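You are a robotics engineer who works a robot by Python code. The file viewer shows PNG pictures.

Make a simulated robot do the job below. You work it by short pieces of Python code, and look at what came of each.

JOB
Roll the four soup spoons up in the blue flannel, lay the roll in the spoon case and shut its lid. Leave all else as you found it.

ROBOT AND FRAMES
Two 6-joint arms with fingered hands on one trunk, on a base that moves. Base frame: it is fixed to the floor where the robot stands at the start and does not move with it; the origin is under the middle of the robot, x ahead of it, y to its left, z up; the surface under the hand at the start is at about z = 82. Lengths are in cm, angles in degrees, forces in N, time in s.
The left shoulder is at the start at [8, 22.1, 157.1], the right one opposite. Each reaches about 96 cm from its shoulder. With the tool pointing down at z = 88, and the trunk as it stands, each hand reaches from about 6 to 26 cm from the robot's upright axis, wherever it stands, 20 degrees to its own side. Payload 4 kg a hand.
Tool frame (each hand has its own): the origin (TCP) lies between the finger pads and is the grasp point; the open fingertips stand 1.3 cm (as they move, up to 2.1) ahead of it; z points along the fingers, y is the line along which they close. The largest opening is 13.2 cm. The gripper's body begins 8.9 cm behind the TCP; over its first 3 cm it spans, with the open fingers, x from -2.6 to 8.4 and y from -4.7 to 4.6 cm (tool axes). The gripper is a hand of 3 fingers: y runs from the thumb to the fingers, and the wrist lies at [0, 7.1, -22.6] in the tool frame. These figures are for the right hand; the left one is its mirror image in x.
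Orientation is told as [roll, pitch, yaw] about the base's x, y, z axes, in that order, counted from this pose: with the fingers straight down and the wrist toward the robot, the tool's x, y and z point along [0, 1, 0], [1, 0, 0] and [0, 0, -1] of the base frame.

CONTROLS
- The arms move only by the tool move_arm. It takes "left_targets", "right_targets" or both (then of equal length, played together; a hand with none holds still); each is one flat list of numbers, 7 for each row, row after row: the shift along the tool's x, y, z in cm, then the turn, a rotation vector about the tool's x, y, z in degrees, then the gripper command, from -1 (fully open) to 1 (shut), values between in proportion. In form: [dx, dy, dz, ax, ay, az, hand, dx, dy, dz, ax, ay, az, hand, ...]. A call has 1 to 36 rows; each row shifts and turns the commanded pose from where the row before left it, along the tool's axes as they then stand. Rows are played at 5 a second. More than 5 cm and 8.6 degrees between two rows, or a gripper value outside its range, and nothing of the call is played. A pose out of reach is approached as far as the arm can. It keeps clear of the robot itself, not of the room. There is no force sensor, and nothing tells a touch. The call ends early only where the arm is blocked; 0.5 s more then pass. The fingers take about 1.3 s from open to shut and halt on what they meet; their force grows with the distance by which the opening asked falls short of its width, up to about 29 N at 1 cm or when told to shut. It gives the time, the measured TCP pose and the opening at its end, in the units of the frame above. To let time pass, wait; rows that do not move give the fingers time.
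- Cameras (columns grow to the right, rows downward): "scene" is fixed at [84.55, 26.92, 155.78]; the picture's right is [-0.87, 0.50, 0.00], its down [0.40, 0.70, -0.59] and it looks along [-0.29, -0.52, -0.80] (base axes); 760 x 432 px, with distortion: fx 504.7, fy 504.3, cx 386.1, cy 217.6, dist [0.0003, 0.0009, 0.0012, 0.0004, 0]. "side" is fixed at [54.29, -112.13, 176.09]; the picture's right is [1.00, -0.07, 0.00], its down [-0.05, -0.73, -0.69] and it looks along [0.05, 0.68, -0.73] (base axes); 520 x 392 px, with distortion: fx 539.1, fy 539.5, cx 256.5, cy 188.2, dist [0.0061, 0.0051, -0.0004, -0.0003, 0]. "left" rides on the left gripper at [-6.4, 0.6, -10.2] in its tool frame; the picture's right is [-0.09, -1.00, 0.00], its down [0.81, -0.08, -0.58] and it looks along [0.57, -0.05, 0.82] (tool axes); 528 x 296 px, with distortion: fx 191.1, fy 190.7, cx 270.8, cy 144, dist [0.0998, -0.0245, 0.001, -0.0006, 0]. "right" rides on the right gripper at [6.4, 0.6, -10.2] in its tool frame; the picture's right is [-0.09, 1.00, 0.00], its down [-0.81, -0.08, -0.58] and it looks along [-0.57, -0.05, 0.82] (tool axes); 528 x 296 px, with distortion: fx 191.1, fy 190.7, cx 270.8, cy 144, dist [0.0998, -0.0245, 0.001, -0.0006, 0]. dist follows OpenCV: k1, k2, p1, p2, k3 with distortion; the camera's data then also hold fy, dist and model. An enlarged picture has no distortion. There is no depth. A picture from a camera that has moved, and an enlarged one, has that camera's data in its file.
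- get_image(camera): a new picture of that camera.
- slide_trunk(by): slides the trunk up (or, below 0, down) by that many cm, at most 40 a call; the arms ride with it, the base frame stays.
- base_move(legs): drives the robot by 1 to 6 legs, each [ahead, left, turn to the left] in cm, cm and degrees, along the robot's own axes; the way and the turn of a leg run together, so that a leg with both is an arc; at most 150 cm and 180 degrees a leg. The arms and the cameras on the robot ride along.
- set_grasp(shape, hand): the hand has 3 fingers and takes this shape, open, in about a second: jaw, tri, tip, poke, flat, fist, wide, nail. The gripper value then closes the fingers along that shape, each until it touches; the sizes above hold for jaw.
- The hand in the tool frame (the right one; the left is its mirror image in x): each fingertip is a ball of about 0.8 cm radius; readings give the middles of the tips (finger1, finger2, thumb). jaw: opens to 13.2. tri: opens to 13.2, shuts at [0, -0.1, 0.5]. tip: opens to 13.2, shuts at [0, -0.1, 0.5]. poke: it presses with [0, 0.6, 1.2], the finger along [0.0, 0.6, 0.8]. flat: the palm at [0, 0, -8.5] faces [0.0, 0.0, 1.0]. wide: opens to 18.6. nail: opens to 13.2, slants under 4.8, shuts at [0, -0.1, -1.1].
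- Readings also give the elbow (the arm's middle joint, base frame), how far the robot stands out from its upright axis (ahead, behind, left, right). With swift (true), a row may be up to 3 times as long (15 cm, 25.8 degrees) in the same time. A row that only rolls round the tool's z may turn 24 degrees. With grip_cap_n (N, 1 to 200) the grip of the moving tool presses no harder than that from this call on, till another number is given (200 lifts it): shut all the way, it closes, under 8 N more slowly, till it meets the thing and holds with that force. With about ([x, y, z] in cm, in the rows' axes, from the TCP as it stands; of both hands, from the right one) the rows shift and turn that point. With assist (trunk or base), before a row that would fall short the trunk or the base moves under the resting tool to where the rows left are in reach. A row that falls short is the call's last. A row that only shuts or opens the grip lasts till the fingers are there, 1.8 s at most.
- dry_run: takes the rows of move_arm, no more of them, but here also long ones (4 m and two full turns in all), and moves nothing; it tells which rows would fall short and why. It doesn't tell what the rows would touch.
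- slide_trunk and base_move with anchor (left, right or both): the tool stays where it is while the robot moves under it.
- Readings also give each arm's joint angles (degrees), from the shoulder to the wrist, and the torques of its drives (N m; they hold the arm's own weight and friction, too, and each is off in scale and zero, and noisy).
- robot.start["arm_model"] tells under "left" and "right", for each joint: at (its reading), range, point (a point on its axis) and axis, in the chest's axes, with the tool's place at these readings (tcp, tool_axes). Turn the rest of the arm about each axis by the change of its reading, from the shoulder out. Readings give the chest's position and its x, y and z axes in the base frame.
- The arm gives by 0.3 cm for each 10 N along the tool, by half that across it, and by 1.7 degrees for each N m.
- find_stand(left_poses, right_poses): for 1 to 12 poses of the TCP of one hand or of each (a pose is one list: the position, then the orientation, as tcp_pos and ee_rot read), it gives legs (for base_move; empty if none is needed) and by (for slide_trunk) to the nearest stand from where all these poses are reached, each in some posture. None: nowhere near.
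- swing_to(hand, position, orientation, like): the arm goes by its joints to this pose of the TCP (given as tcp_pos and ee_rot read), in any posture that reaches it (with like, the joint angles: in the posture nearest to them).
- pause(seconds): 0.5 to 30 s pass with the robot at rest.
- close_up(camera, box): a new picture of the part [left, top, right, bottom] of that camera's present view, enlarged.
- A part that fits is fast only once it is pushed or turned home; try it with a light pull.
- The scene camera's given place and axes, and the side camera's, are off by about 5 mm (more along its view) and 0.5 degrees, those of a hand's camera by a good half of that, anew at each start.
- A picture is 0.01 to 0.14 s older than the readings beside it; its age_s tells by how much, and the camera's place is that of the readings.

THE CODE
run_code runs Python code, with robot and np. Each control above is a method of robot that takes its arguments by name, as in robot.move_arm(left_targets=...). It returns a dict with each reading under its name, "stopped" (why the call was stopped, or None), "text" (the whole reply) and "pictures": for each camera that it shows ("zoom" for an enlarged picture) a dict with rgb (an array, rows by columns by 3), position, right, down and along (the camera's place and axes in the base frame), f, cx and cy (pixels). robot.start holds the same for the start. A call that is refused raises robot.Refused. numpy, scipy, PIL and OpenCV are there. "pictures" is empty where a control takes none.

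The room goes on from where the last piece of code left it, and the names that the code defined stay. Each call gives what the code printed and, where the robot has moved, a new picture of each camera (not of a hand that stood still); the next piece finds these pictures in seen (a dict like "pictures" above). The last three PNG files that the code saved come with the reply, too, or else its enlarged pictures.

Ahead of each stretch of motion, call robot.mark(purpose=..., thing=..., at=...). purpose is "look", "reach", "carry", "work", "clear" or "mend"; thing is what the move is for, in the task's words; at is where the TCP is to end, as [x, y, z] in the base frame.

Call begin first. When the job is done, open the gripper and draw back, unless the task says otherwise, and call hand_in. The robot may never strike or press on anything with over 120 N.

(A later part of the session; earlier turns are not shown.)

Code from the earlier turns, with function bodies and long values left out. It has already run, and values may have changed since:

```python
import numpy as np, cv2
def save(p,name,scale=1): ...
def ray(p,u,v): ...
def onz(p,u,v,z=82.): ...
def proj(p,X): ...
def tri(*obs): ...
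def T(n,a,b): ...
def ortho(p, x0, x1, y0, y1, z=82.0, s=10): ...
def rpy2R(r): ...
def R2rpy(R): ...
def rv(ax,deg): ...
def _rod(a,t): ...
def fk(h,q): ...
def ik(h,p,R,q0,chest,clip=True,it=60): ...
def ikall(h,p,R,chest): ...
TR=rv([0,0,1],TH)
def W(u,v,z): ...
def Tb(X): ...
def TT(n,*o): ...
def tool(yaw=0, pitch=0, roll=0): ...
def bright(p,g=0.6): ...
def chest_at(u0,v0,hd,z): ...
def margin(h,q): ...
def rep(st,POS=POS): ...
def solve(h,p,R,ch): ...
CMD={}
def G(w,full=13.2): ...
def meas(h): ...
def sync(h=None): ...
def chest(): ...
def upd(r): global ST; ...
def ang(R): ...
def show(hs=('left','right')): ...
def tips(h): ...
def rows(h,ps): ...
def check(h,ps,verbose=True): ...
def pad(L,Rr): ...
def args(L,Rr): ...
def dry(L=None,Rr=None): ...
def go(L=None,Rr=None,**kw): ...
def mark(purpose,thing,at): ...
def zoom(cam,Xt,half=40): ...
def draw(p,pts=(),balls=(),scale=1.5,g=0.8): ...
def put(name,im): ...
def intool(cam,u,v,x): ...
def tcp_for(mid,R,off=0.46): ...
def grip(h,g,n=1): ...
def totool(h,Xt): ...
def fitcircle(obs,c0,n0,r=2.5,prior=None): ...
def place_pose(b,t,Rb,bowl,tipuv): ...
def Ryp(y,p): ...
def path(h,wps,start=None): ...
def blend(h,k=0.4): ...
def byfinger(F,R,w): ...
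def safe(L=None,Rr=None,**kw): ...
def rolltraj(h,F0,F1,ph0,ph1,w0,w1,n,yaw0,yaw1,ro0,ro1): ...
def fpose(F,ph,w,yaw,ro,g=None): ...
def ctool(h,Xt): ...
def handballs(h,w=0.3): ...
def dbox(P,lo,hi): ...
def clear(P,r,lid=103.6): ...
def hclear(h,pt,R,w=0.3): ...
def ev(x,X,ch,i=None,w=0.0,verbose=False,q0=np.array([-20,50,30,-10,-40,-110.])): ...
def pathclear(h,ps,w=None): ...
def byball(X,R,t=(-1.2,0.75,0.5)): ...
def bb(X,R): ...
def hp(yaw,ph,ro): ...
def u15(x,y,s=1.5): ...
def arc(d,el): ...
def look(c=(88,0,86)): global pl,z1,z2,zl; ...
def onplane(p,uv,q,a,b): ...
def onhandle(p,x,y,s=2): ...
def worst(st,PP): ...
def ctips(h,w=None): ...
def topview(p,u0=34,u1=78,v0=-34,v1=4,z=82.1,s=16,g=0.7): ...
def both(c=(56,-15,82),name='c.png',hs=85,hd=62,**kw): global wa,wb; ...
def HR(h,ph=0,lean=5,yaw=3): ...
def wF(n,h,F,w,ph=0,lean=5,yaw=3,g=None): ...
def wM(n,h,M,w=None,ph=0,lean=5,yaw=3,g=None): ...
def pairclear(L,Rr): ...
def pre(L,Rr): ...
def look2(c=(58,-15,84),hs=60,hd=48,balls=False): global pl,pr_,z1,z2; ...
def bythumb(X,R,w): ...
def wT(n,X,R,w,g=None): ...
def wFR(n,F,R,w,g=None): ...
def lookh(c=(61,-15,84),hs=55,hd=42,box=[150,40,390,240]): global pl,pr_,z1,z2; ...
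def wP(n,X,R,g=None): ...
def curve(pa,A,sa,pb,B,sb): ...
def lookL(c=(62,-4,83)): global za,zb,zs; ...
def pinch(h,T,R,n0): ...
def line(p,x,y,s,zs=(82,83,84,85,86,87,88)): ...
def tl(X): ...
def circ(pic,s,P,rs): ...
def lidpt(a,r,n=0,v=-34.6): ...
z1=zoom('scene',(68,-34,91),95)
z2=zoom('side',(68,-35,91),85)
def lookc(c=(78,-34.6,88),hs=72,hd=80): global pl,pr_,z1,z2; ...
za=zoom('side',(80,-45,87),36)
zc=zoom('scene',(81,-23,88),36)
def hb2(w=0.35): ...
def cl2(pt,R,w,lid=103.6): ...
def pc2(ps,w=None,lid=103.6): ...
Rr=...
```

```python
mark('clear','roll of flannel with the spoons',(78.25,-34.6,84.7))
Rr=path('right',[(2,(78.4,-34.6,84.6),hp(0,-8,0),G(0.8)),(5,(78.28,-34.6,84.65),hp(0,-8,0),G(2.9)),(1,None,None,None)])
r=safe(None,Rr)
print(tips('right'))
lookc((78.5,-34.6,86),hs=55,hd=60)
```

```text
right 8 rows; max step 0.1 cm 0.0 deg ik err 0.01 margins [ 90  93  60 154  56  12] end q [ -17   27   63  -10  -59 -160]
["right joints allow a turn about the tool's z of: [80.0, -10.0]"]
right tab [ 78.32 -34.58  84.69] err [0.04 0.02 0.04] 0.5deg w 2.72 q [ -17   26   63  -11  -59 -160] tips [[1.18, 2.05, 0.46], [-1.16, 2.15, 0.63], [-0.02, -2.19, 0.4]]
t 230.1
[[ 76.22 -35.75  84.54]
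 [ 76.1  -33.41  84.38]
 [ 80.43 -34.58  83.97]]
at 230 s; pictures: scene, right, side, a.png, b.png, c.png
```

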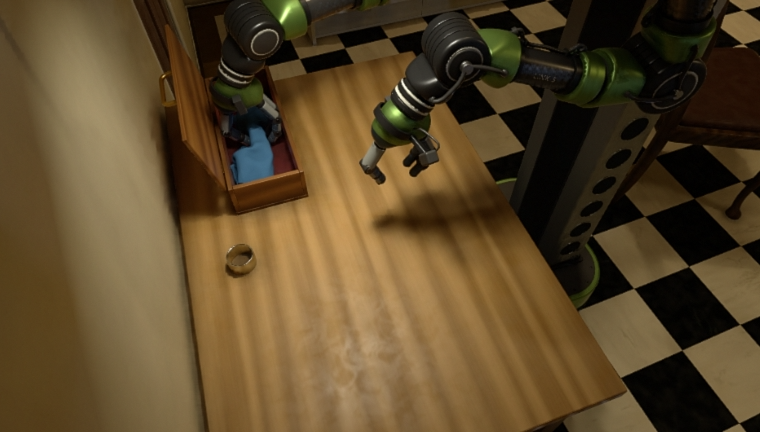

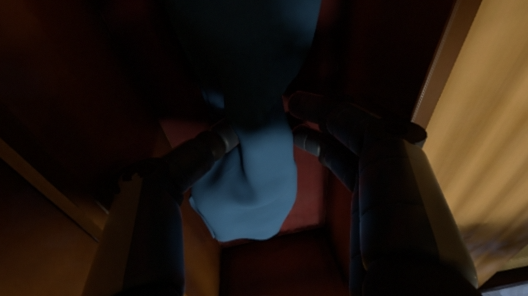

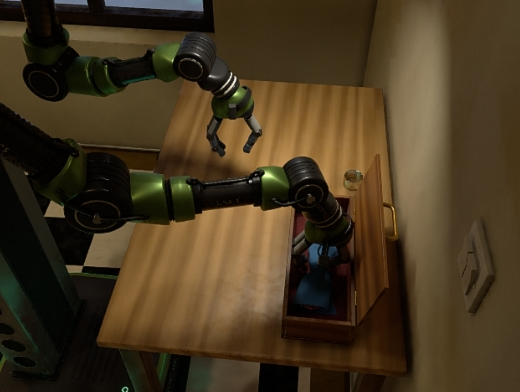

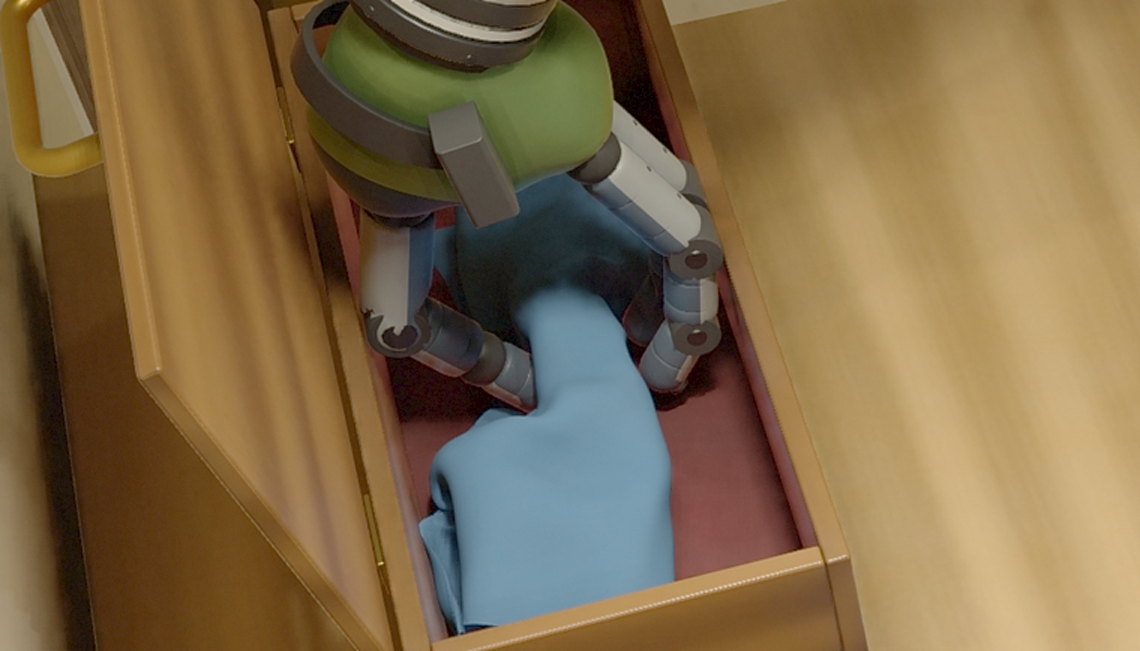

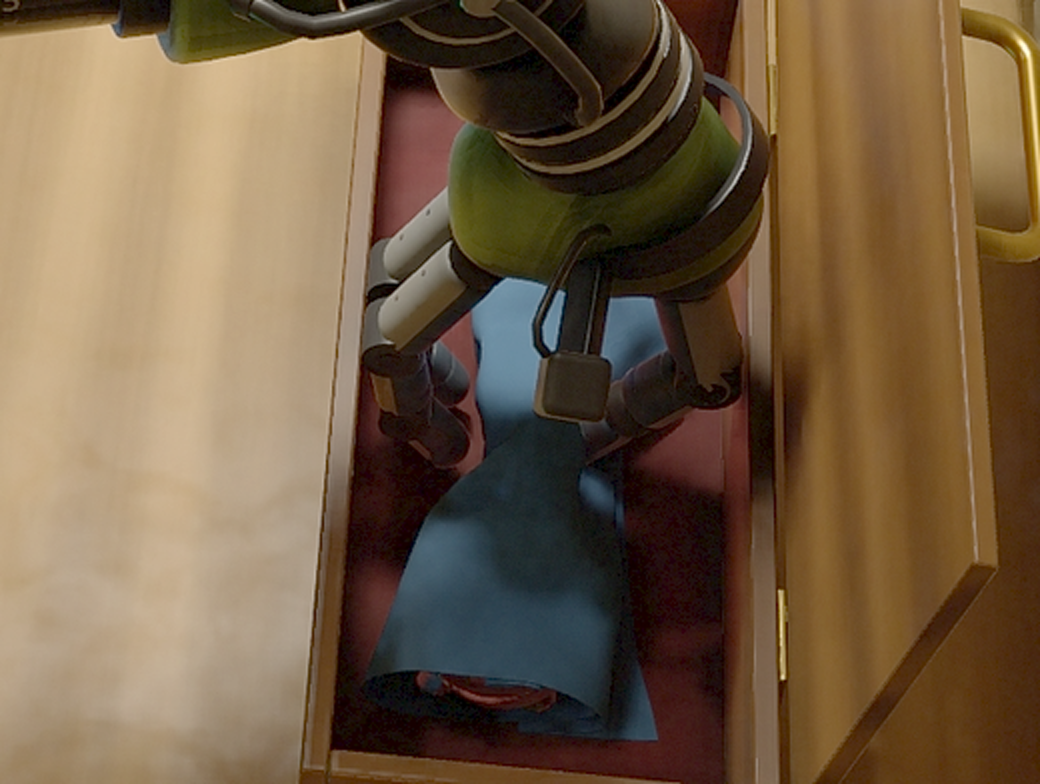

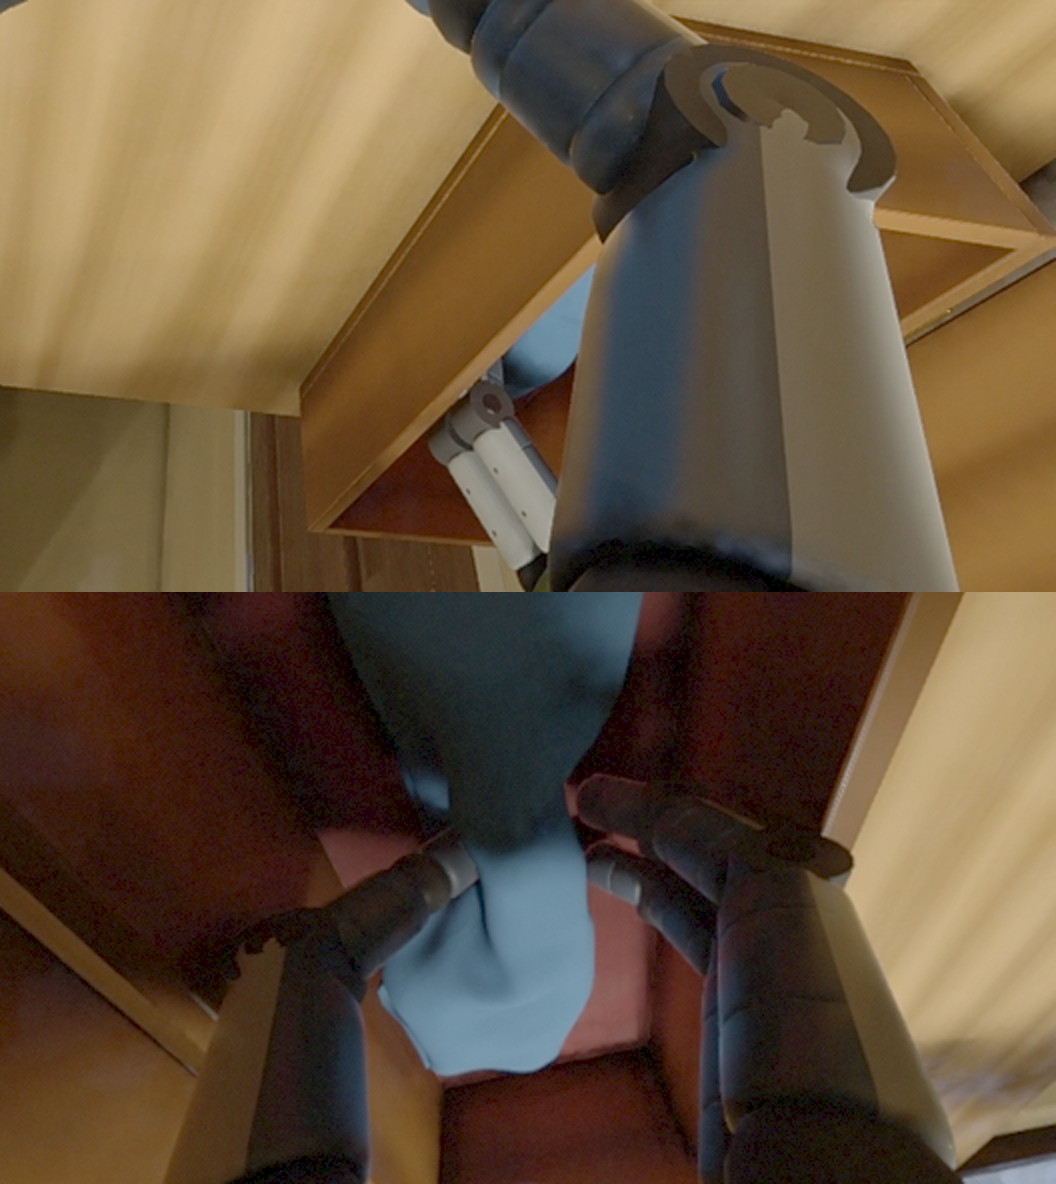

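```python
pc2([CMD['right']],w=2.72)
Rr=path('right',[(3,(78.8,-34.6,85.5),hp(0,0,0),G(2.9)),(4,(79.05,-34.6,87.4),hp(0,3,0),G(3.0)),(3,(79.1,-34.6,90.3),hp(0,5,0),G(4.5))])
pc2(Rr)
```

```text
[ 78.28 -34.6   84.65] {'front': -0.3, 'back': 0.1, 'lid': 1.5, 'wall': 11.5, 'floor': 0.3}
[ 78.43 -34.6   84.86] {'front': -0.4, 'back': 0.1, 'lid': 1.4, 'wall': 11.8, 'floor': 0.6}
[ 78.64 -34.6   85.16] {'front': -0.4, 'back': -0.0, 'lid': 1.3, 'wall': 12.2, 'floor': 1.0}
[ 78.8 -34.6  85.5] {'front': -0.4, 'back': -0.0, 'lid': 1.0, 'wall': 12.2, 'floor': 1.3}
[ 78.89 -34.6   85.87] {'front': -0.4, 'back': -0.1, 'lid': 0.9, 'wall': 12.1, 'floor': 1.7}
[ 78.96 -34.6   86.3 ] {'front': -0.2, 'back': -0.1, 'lid': 0.8, 'wall': 12.1, 'floor': 2.1}
[ 79.01 -34.6   86.8 ] {'front': 0.0, 'back': 0.2, 'lid': 0.9, 'wall': 12.1, 'floor': 2.6}
[ 79.05 -34.6   87.4 ] {'front': 0.2, 'back': 0.7, 'lid': 1.1, 'wall': 12.1, 'floor': 3.1}
[ 79.07 -34.6   88.38] {'front': 0.5, 'back': 1.3, 'lid': 1.2, 'wall': 11.9, 'floor': 4.1}
[ 79.09 -34.6   89.56] {'front': 0.8, 'back': 2.0, 'lid': 1.4, 'wall': 11.8, 'floor': 5.2}
[ 79.1 -34.6  90.3] {'front': 1.0, 'back': 2.2, 'lid': 1.5, 'wall': 11.7, 'floor': 5.9}
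at 230 s; pictures: none, as the robot has not moved
```

```python
p,R=meas('right')
def onv(pic,x,y,s,v):
    a=Tb(onz(pic,*u15(x,y,s),80));b=Tb(onz(pic,*u15(x,y,s),100));t=(v-a[1])/(b[1]-a[1]);return a+(b-a)*t
for n,x,y,v in(('mid',697,337,-32.5),('knuckle',698,260,-32.5),('tip',664,370,-33.4),('tknuckle',398,334,-33.7),('tmid',485,358,-34.6)):
    X=onv(z1,x,y,1.5,v);print(n,R.T@(W(*X)-p))
mark('clear','roll of flannel with the spoons',(79.2,-34.2,92))
Rr=path('right',[(3,(78.9,-34.6,85.5),hp(0,0,0),G(2.9)),(4,(79.15,-34.6,87.4),hp(0,3,0),G(2.9)),(4,(79.4,-34.2,92),hp(0,4,0),G(3.6))])
r=safe(None,Rr)
lookc((78.5,-34.6,86),hs=62,hd=68)
```

```text
mid [-2.06  3.87 -1.13]
knuckle [-2.05  4.93 -4.24]
tip [-1.17  2.31  0.61]
tknuckle [-0.9  -4.94 -4.41]
tmid [ 0.   -3.02 -1.43]
right 11 rows; max step 1.4 cm 2.7 deg ik err 0.01 margins [ 89  86  62 149  55  12] end q [ -18   21   81  -14  -60 -160]
["right joints allow a turn about the tool's z of: [120.0, -10.0]"]
right tab [ 79.34 -34.28  92.1 ] err [-0.06 -0.08  0.1 ] 0.4deg w 3.54 q [ -19   20   83  -15  -61 -159] tips [[1.25, 2.62, 0.47], [-1.23, 2.59, 0.65], [0.02, -2.74, 0.38]]
t 232.9
at 233 s; pictures: scene, right, side, a.png, b.png, c.png
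```

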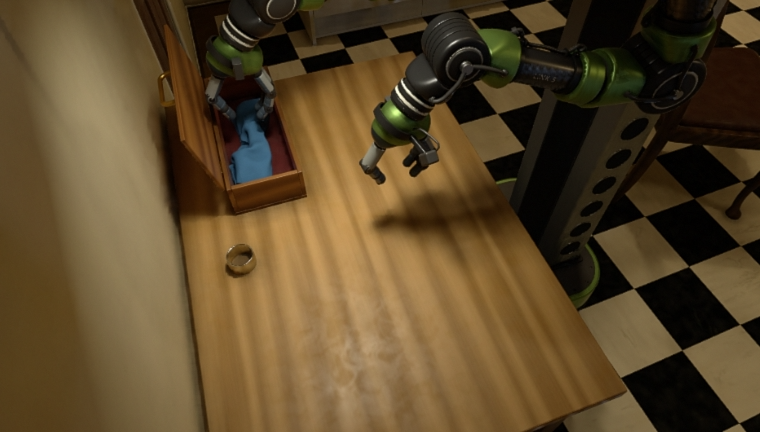

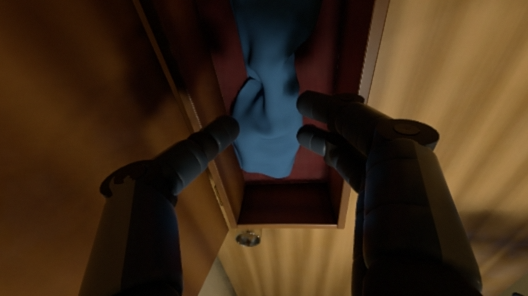

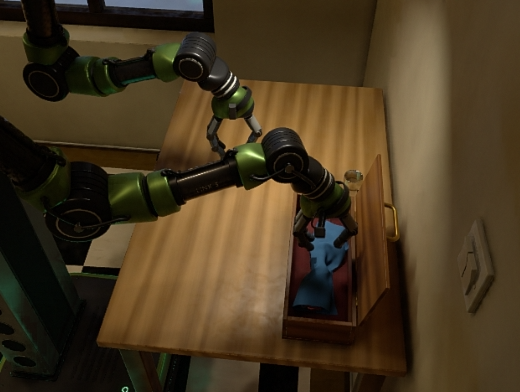

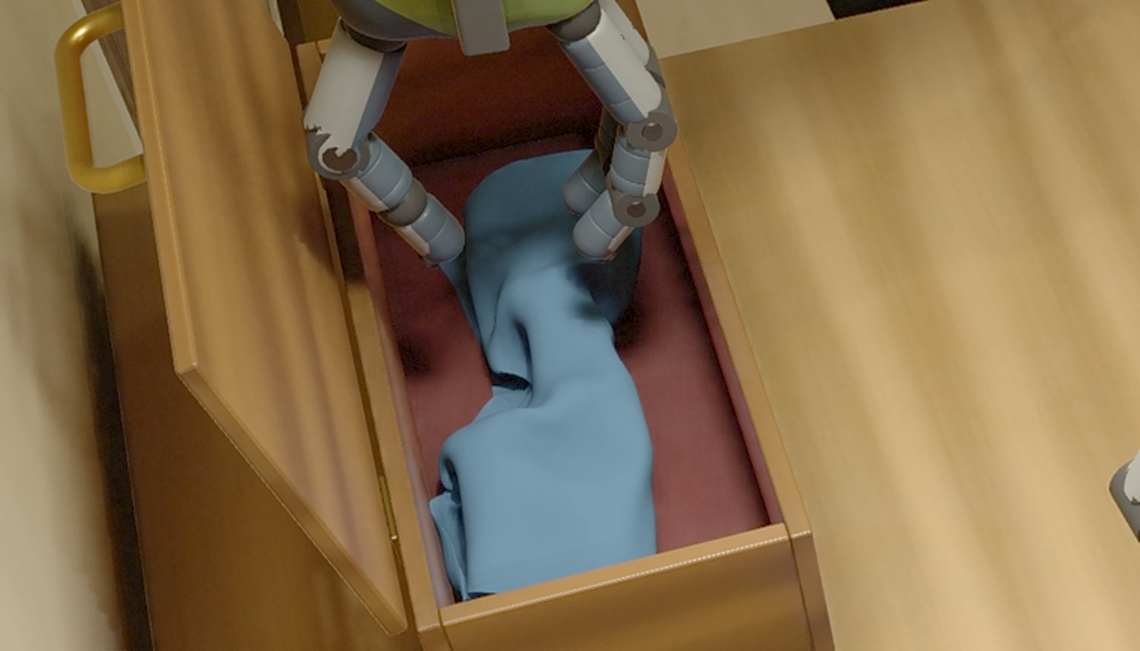

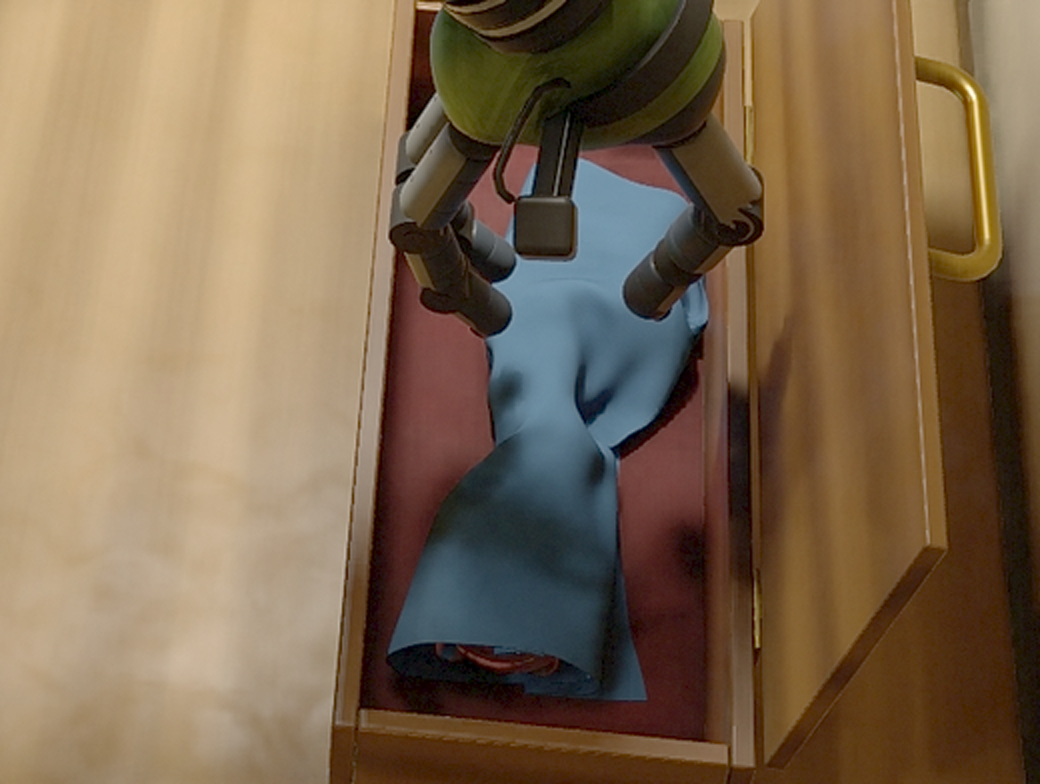

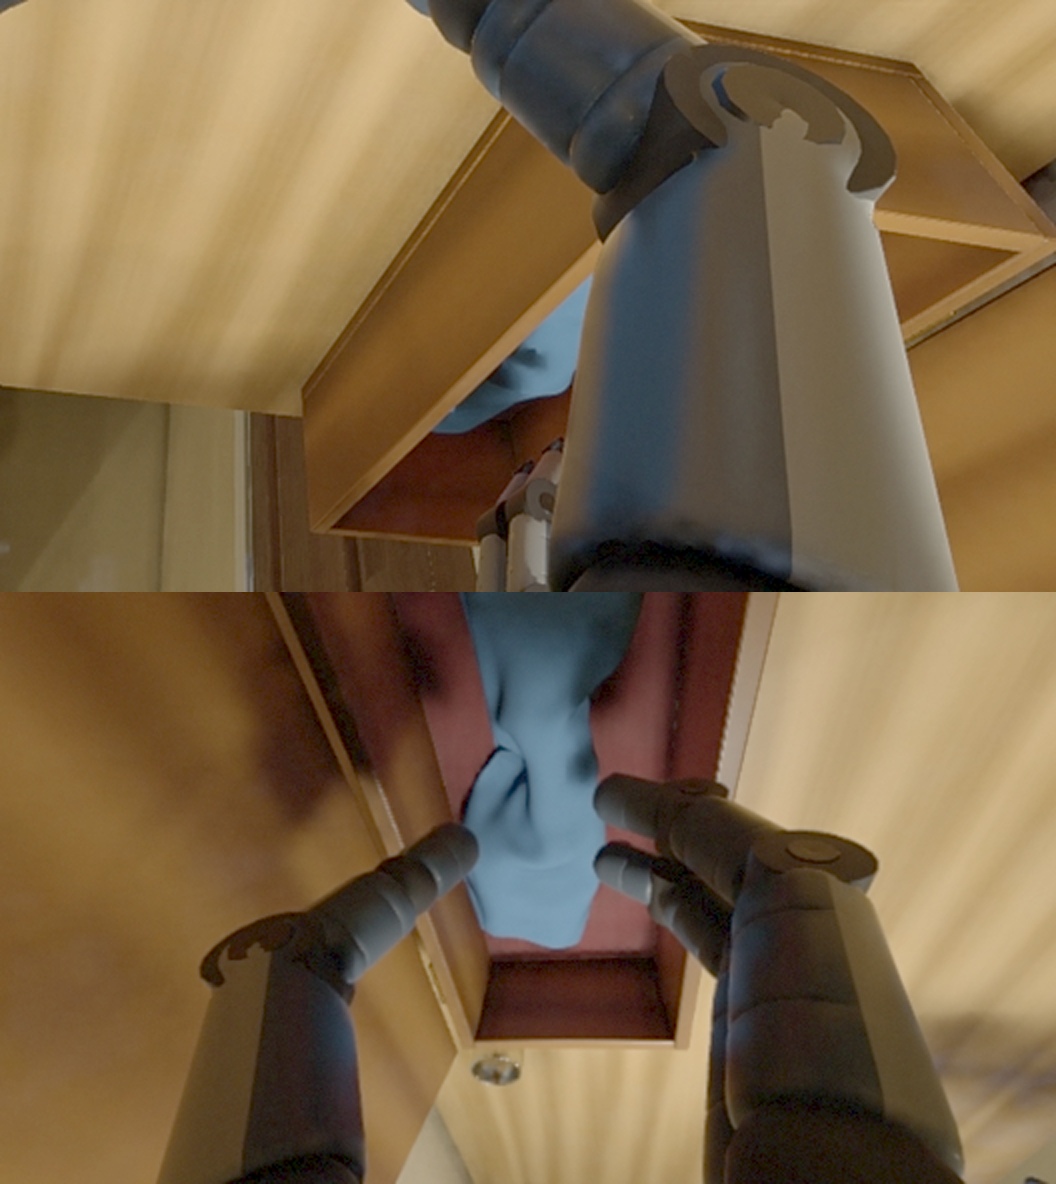

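```python
za=zoom('side',(78,-45,84),30); zc=zoom('scene',(79,-36,85),48)
zr=robot.close_up(camera='right',box=[180,0,400,200])['pictures']['zoom']
put('a.png',draw(za,scale=2,g=0.4));put('b.png',draw(zc,g=0.45));put('c.png',draw(zr,scale=2,g=0.45))
```

```text
at 233 s; pictures: a.png, b.png, c.png
```

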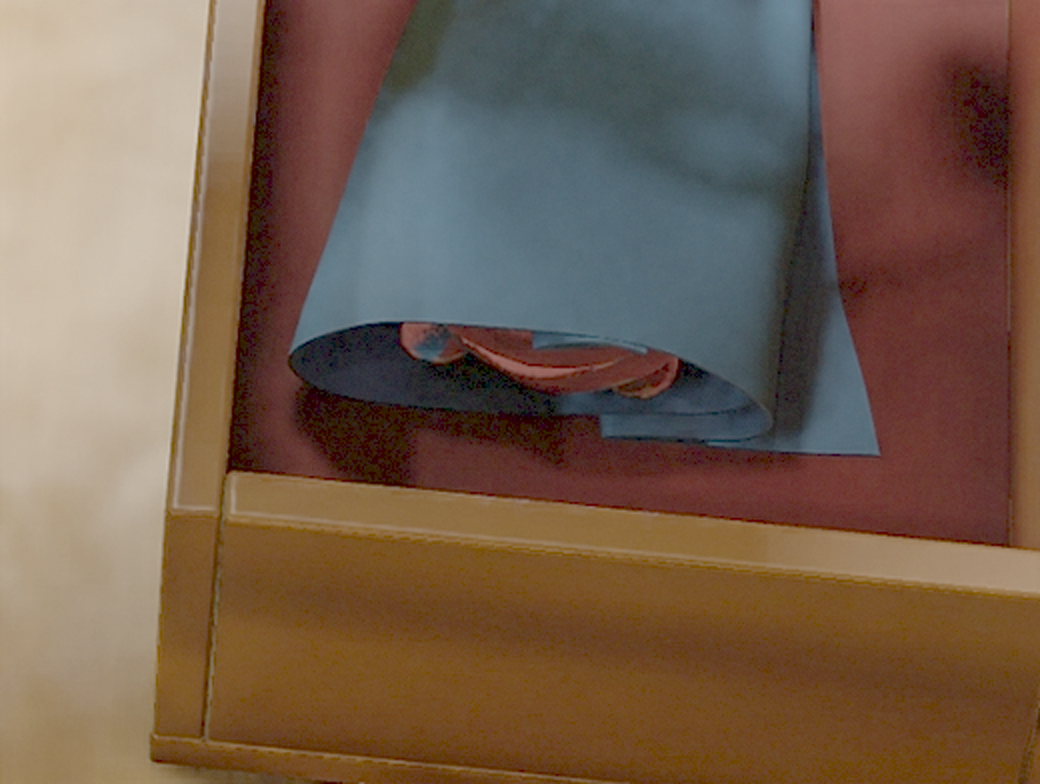

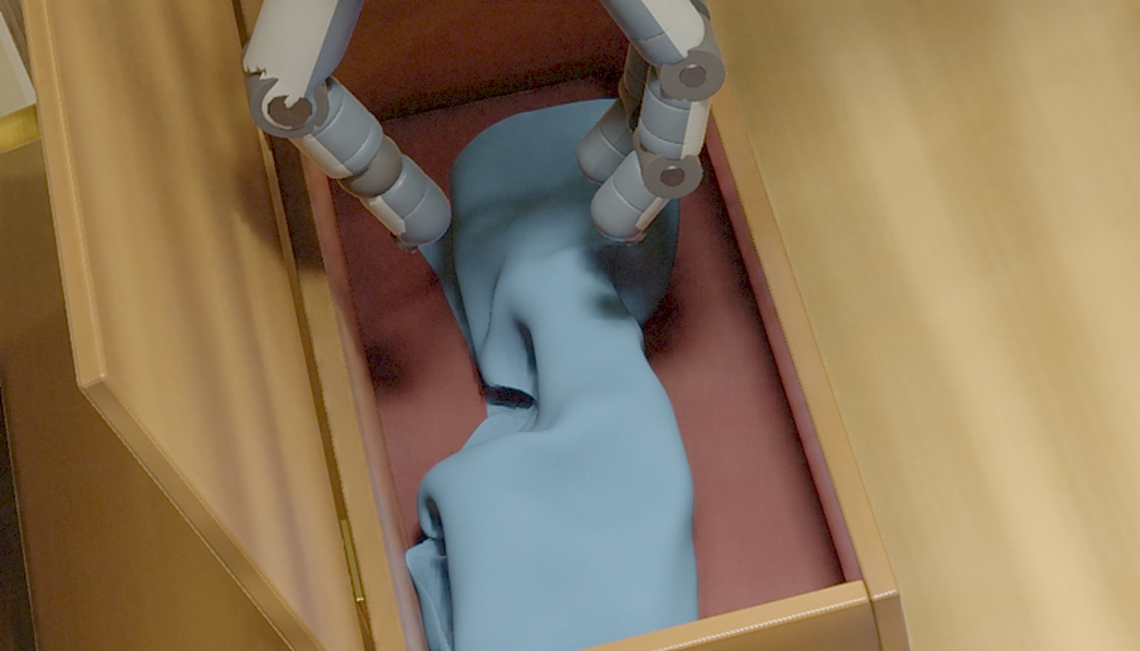

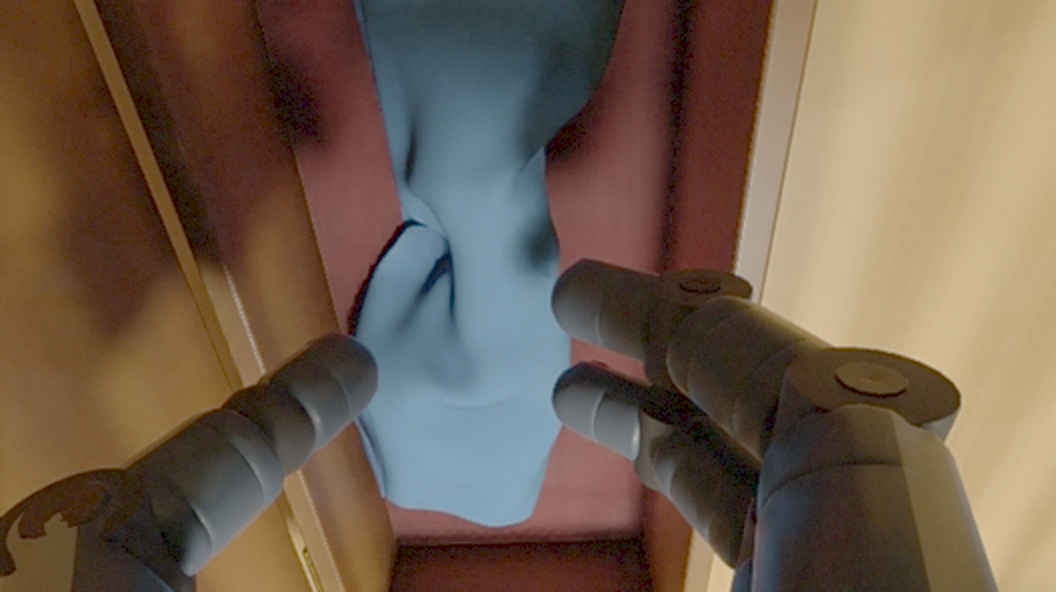

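```python
print(tips('right'))
TT('thumb tip',(z1,*u15(441,241)),(z2,*u15(647,293,2)))
TT('finger L tip',(z1,*u15(596,238)),(z2,*u15(492,258,2)))
TT('finger R tip',(z1,*u15(584,193)),(z2,*u15(487,311,2)))
zl1=zoom('scene',(82,-34.6,93),88);zl2=zoom('side',(82,-36,93),100)
put('a.png',draw(zl1,g=0.55));put('b.png',draw(zl2,scale=2,g=0.55))
```

```text
[[ 76.75 -35.52  91.46]
 [ 76.8  -33.04  91.27]
 [ 82.1  -34.31  91.91]]
thumb tip base [ 74.44 -48.72  91.79] table [ 82.14 -34.2   91.79] [0.08, 0.08]
finger L tip base [ 69.49 -46.57  91.4 ] table [ 76.87 -32.99  91.4 ] [0.04, 0.04]
finger R tip base [ 69.   -48.91  91.5 ] table [ 76.82 -35.38  91.5 ] [0.03, 0.03]
at 233 s; pictures: a.png, b.png
```

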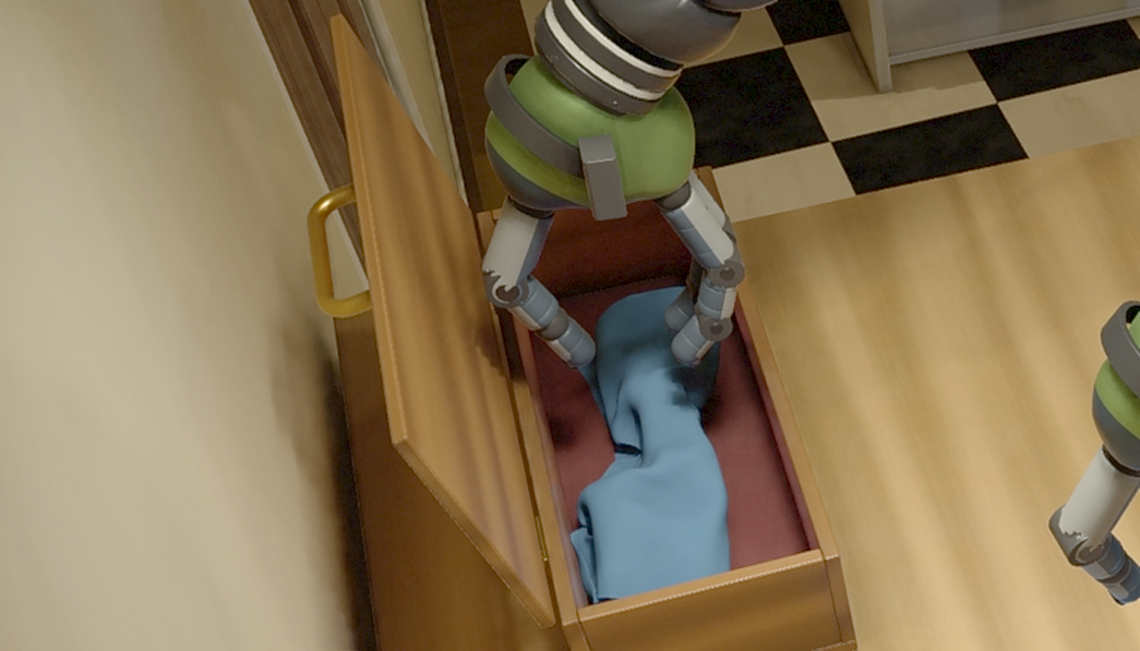

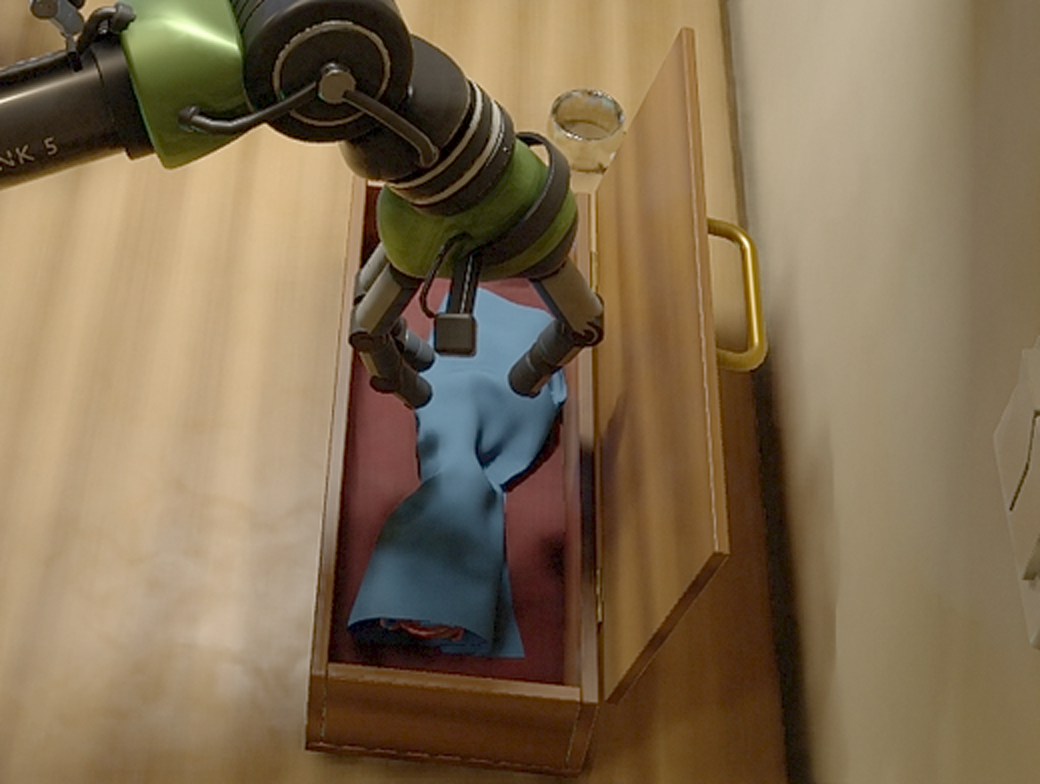

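```python
a=TT('lid top L inner',(zl1,*u15(407,441)),(zl2,*u15(681,29,2)))
b=TT('lid top L outer',(zl1,*u15(392,444)),(zl2,*u15(694,30,2)))
c=TT('lid top R inner',(zl1,*u15(343,14)),(zl2,*u15(714,553,2)))
d=TT('lid top R outer',(zl1,*u15(331,18)),(zl2,*u15(730,554,2)))
e=TT('rim front L outer',(zl1,*u15(838,555)),(zl2,*u15(355,178,2)))
f_=TT('rim front R outer',(zl1,*u15(710,167)),(zl2,*u15(311,673,2)))
print('lid bottom L',onv(zl1,554,622,1.5,-18.7),'R',onv(zl2,603,700,2,-50.35),'rim back R outer',onv(zl2,598,701,2,-50.35),'hinge',onv(zl2,599,596,2,-44),onv(zl1,543,538,1.5,-25))
print('handle',TT('h',(zl1,*u15(322,300)),(zl2,*u15(746,235,2))))
```

```text
lid top L inner base [ 83.86 -34.82 102.14] table [ 88.84 -18.8  102.14] [0.0, 0.0]
lid top L outer base [ 84.47 -34.95 102.15] table [ 89.46 -18.82 102.15] [0.03, 0.03]
lid top R inner base [ 78.08 -65.94 102.24] table [ 88.87 -50.45 102.24] [0.14, 0.14]
lid top R outer base [ 78.71 -66.   102.18] table [ 89.51 -50.39 102.18] [0.17, 0.17]
rim front L outer base [ 68.03 -32.02  89.11] table [ 72.76 -18.96  89.11] [0.05, 0.05]
rim front R outer base [ 62.32 -62.87  89.18] table [ 72.82 -50.34  89.18] [0.13, 0.13]
lid bottom L [ 86.12 -18.7   89.69] R [ 86.24 -50.35  89.51] rim back R outer [ 86.03 -50.35  89.37] hinge [ 86.3  -44.    88.12] [ 85.95 -25.    88.81]
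h base [ 84.52 -47.39 100.4 ] table [ 91.8  -31.04 100.4 ] [0.05, 0.05]
handle [ 91.8  -31.04 100.4 ]
at 233 s; pictures: none, as the robot has not moved
```

```python
HG=np.array([86.0,0,89.3]);LV=-25.3;WL=2.4
def lp(a,r,n=0,v=LV):
    a=np.radians(a);return HG+[0,v,0]+r*np.array([-np.cos(a),0,np.sin(a)])+n*np.array([np.sin(a),0,np.cos(a)])
def hb3(w):
    o=(w-2.72)/2;B=[]
    def seg(pts):
        for a,b in zip(pts[:-1],pts[1:]): B.extend(tuple(np.array(a)+(np.array(b)-np.array(a))*t) for t in(0,0.25,0.5,0.75))
        B.append(pts[-1])
    for x in(-1.2,1.2): seg([(x,2.1+o,0.55,0.82),(x,3.72+o*.85,-1.15,0.92),(x,4.8+o*.6,-4.25,1.1),(x,3.0,-8.5,1.15)])
    seg([(0,-2.19-o,0.4,0.85),(0,-3.1-o*.85,-1.43,0.9),(0,-4.95-o*.6,-4.4,1.15),(0,-2.9,-8.7,1.2)])
    B+=[(0,1.8,-11.5,3.0),(0,-1.6,-11.5,3.2),(0,-4.5,-12.3,1.1),(0,0,-14,3.8),(-4,0,-11.5,1.6),(7.3,0.6,-10.5,1.8),(5,0.6,-11.8,1.4),(7,3,-12,1.2),(0,2.4,-16.9,3.7),(0,4.7,-19.7,3.7),(0,7.1,-22.6,6.2)]
    return np.array(B,float)
def lidclear(P,r,a):
    a=np.radians(a);e=np.array([-np.cos(a),0,np.sin(a)]);n=np.array([np.sin(a),0,np.cos(a)]);Q=P-HG
    Lq=np.stack([Q@e,Q[:,1],Q@n],1)
    return min((dbox(Lq,[0,-50.4,0],[13.25,-18.8,0.75])-r).min(),(dbox(Lq,[11.3,-39.5,0.75],[12.5,-29.6,4])-r).min())
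def pc3(ps,every=1):
    for p,R,g in ps[::every]:
        B=hb3((1-g)*6.6-0.15);P=Tb(p)+B[:,:3]@(TR.T@R).T;r=B[:,3]
        ok=[a for a in np.arange(0,102.1,0.5) if lidclear(P,r,a)>0]
        iv=np.split(ok,np.where(np.diff(ok)>0.6)[0]+1) if ok else []
        print(Tb(p),'open-lid %.1f'%lidclear(P,r,102),'box %.2f'%(dbox(P,[72.73,-50.4,82],[86,-18.8,89.2])-r).min(),'wall %.1f'%(97.2-P[:,0]-r).min(),'table %.1f'%((P[:,2]-r).min()-82),[(float(i[0]),float(i[-1])) for i in iv])
FT=(0,2.1+(WL-0.15-2.72)/2,0.55)
def fpz(F,ph): 
    R=hp(0,ph,0);return byball(F,R,FT),R
p0,Ra=fpz(lp(98.3,11.9,-0.9),0)
print(p0)
A1=path('right',[(4,(80.8,-30.5,99.3),hp(0,4,0),G(2.9)),(3,(84.6,-27,103.9),hp(0,3,0),G(WL)),(3,(88.8,LV,104.0),hp(0,1,0),None),(3,p0,Ra,None)])
pc3(A1);check('right',A1)
aa=np.linspace(0,1,23)[1:];ss=aa-np.sin(2*np.pi*aa)/(2*np.pi)*0.6
A2=[]
for s in ss:
    a=98.3+(11-98.3)*s;ph=np.interp(-a,[-98.3,-80,-55,-30,-11],[0,10,22,32,38]);p_,R_=fpz(lp(a,11.9,-0.9),ph);A2.append((W(*p_),R_,G(WL)))
pc3(A2)
Q=check('right',A1+A2);print(np.round(Q[-1]))
```

```text
[ 88.69 -25.3  101.76]
[ 79.61 -33.56  93.34] open-lid 2.2 box 2.61 wall 11.6 table 9.8 [(0.0, 1.5), (87.5, 102.0)]
[ 79.91 -32.64  95.28] open-lid 2.4 box 4.55 wall 11.4 table 11.7 [(0.0, 10.0), (42.5, 43.5), (89.0, 102.0)]
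[ 80.3  -31.58  97.4 ] open-lid 2.5 box 6.67 wall 11.1 table 13.9 [(0.0, 19.5), (48.0, 55.5), (91.0, 102.0)]
[ 80.8 -30.5  99.3] open-lid 2.6 box 8.58 wall 10.6 table 15.8 [(0.0, 28.5), (89.5, 102.0)]
[ 81.74 -29.3  101.22] open-lid 2.8 box 10.52 wall 9.7 table 17.7 [(0.0, 38.5), (88.0, 102.0)]
[ 83.15 -28.02 103.05] open-lid 2.6 box 12.36 wall 8.3 table 19.6 [(0.0, 64.5), (72.0, 79.5), (90.5, 102.0)]
[ 84.6 -27.  103.9] open-lid 1.7 box 13.23 wall 6.9 table 20.4 [(0.0, 102.0)]
[ 86.28 -26.22 103.95] open-lid 0.6 box 13.31 wall 5.1 table 20.5 [(0.0, 102.0)]
[ 88.01 -25.57 103.99] open-lid 0.8 box 13.37 wall 3.4 table 20.6 [(0.0, 86.5), (88.0, 102.0)]
[ 88.8 -25.3 104. ] open-lid 1.1 box 13.43 wall 2.5 table 20.6 [(0.0, 102.0)]
[ 88.77 -25.3  103.47] open-lid 0.7 box 12.91 wall 2.5 table 20.1 [(0.0, 87.0), (97.0, 102.0)]
[ 88.72 -25.3  102.44] open-lid 0.3 box 11.89 wall 2.5 table 19.1 [(0.0, 82.0), (98.0, 102.0)]
[ 88.69 -25.3  101.76] open-lid 0.4 box 11.21 wall 2.5 table 18.4 [(0.0, 79.5), (98.0, 102.0)]
right 13 rows; max step 2.6 cm 0.7 deg ik err 0.02 margins [ 84  77  52 148  42  12] end q [ -23   47   54  -16  -64 -155]
[ 88.35 -25.3  101.8 ] open-lid 0.1 box 11.21 wall 3.0 table 18.4 [(0.0, 78.0), (96.5, 102.0)]
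[ 87.96 -25.3  101.84] open-lid -0.3 box 11.21 wall 3.4 table 18.4 [(0.0, 76.5), (94.5, 100.5)]
[ 87.49 -25.3  101.88] open-lid -0.8 box 11.21 wall 4.0 table 18.4 [(0.0, 74.5), (92.5, 98.5)]
[ 86.92 -25.3  101.9 ] open-lid -1.1 box 11.18 wall 4.7 table 18.4 [(0.0, 72.0), (90.0, 95.5)]
[ 86.21 -25.3  101.88] open-lid -0.5 box 11.11 wall 5.5 table 18.3 [(0.0, 69.0), (86.5, 92.5)]
[ 85.37 -25.3  101.81] open-lid 0.3 box 10.97 wall 6.6 table 18.2 [(0.0, 65.5), (82.5, 88.5), (101.0, 102.0)]
[ 84.39 -25.3  101.65] open-lid 1.2 box 10.74 wall 7.8 table 17.9 [(0.0, 61.0), (78.0, 84.0), (97.0, 102.0)]
[ 83.32 -25.3  101.37] open-lid 2.3 box 10.39 wall 9.1 table 17.6 [(0.0, 56.5), (72.5, 79.0), (92.5, 102.0)]
[ 82.18 -25.3  100.96] open-lid 3.3 box 9.89 wall 10.5 table 17.1 [(0.0, 51.5), (67.0, 73.0), (87.5, 102.0)]
[ 81.02 -25.3  100.4 ] open-lid 4.4 box 9.25 wall 11.9 table 16.4 [(0.0, 45.5), (61.0, 67.0), (82.0, 102.0)]
[ 79.9 -25.3  99.7] open-lid 5.4 box 8.47 wall 13.4 table 15.7 [(0.0, 40.0), (54.5, 60.5), (77.0, 102.0)]
[ 78.88 -25.3   98.87] open-lid 6.3 box 7.57 wall 14.6 table 14.8 [(0.0, 34.0), (48.0, 54.5), (72.5, 102.0)]
[ 77.99 -25.3   97.97] open-lid 7.0 box 6.61 wall 15.8 table 13.8 [(0.0, 28.5), (42.0, 48.0), (68.0, 102.0)]
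[ 77.25 -25.3   97.04] open-lid 7.6 box 5.63 wall 16.8 table 12.8 [(0.0, 23.0), (36.5, 42.0), (64.0, 102.0)]
[ 76.66 -25.3   96.14] open-lid 8.0 box 4.67 wall 17.6 table 11.9 [(0.0, 18.5), (31.0, 36.5), (60.5, 102.0)]
[ 76.22 -25.3   95.29] open-lid 8.3 box 3.80 wall 18.2 table 11.0 [(0.0, 14.0), (26.5, 31.0), (58.0, 102.0)]
[ 75.9  -25.3   94.55] open-lid 8.5 box 3.02 wall 18.6 table 10.2 [(0.0, 10.5), (22.5, 27.0), (55.5, 102.0)]
[ 75.67 -25.3   93.91] open-lid 8.6 box 2.36 wall 18.9 table 9.6 [(0.0, 7.0), (19.0, 23.0), (54.0, 102.0)]
[ 75.52 -25.3   93.38] open-lid 8.7 box 1.82 wall 19.0 table 9.0 [(0.0, 4.5), (16.5, 20.0), (53.0, 102.0)]
[ 75.41 -25.3   92.95] open-lid 8.7 box 1.37 wall 19.1 table 8.6 [(0.0, 2.5), (14.5, 17.5), (51.5, 102.0)]
[ 75.34 -25.3   92.59] open-lid 8.7 box 1.00 wall 19.2 table 8.2 [(0.0, 0.5), (12.5, 15.5), (50.5, 102.0)]
[ 75.28 -25.3   92.27] open-lid 8.7 box 0.67 wall 19.3 table 7.9 [(11.0, 13.5), (49.5, 102.0)]
right 35 rows; max step 2.6 cm 3.0 deg ik err 0.02 margins [71 71 52 98 42 12] end q [ -36    5   88  -66  -39 -111]
[ -36.    5.   88.  -66.  -39. -111.]
at 233 s; pictures: none, as the robot has not moved
```

```python
LV=-26.2
def lp(a,r,n=0):
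    a=np.radians(a);return HG+[0,LV,0]+r*np.array([-np.cos(a),0,np.sin(a)])+n*np.array([np.sin(a),0,np.cos(a)])
p0,Ra=fpz(lp(99.2,11.9,-0.9),0);p0[2]-=0.15
A1=path('right',[(4,(80.8,-31,99.5),hp(0,4,0),G(2.9)),(3,(84.6,-27.8,104.1),hp(0,3,0),G(WL)),(3,(88.85,LV,104.1),hp(0,1,0),None),(3,p0,Ra,None)])
pc3(A1[5:])
pairclear([CMD['left']]*len(A1),A1);pairclear([CMD['left']]*len(A2),[(p+W(0,-0.9,0),R,g) for p,R,g in A2])
mark('reach','lid of the spoon case',p0)
r=safe(None,A1)
print(tips('right'))
z1=zoom('scene',(86,-28,98),62);z2=zoom('side',(84,-32,96),85);pr_=robot.get_image(camera='right')['pictures']['right']
put('a.png',draw(z1,g=0.55));put('b.png',draw(z2,scale=2,g=0.55));put('c.png',draw(pr_,scale=2,g=0.55))
```

```text
[ 83.15 -28.74 103.28] open-lid 2.7 box 12.60 wall 8.3 table 19.8 [(0.0, 80.0), (90.0, 102.0)]
[ 84.6 -27.8 104.1] open-lid 1.8 box 13.43 wall 6.9 table 20.6 [(0.0, 102.0)]
[ 86.29 -27.07 104.1 ] open-lid 0.7 box 13.45 wall 5.1 table 20.7 [(0.0, 102.0)]
[ 88.04 -26.46 104.1 ] open-lid 0.9 box 13.48 wall 3.3 table 20.7 [(0.0, 102.0)]
[ 88.85 -26.2  104.1 ] open-lid 1.2 box 13.53 wall 2.5 table 20.7 [(0.0, 102.0)]
[ 88.87 -26.2  103.51] open-lid 0.8 box 12.95 wall 2.4 table 20.1 [(0.0, 87.5), (97.5, 102.0)]
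[ 88.87 -26.2  102.35] open-lid 0.5 box 11.81 wall 2.4 table 19.0 [(0.0, 82.5), (98.5, 102.0)]
[ 88.88 -26.2  101.59] open-lid 0.6 box 11.06 wall 2.4 table 18.2 [(0.0, 80.0), (99.0, 102.0)]
hands apart 18.4
hands apart 5.6
right 13 rows; max step 2.6 cm 0.7 deg ik err 0.02 margins [ 85  77  53 148  42  12] end q [ -22   47   55  -15  -64 -156]
["right joints allow a turn about the tool's z of: [50.0, -10.0]"]
right tab [ 88.93 -26.2  101.66] err [0.05 0.   0.07] 0.2deg w 2.54 q [ -22   46   56  -16  -65 -156] tips [[1.19, 1.96, 0.53], [-1.18, 1.86, 0.47], [-0.02, -2.1, 0.34]]
t 235.9
[[ 86.97 -27.39 101.13]
 [ 87.07 -25.02 101.18]
 [ 91.03 -26.18 101.32]]
at 236 s; pictures: scene, right, side, a.png, b.png, c.png
```

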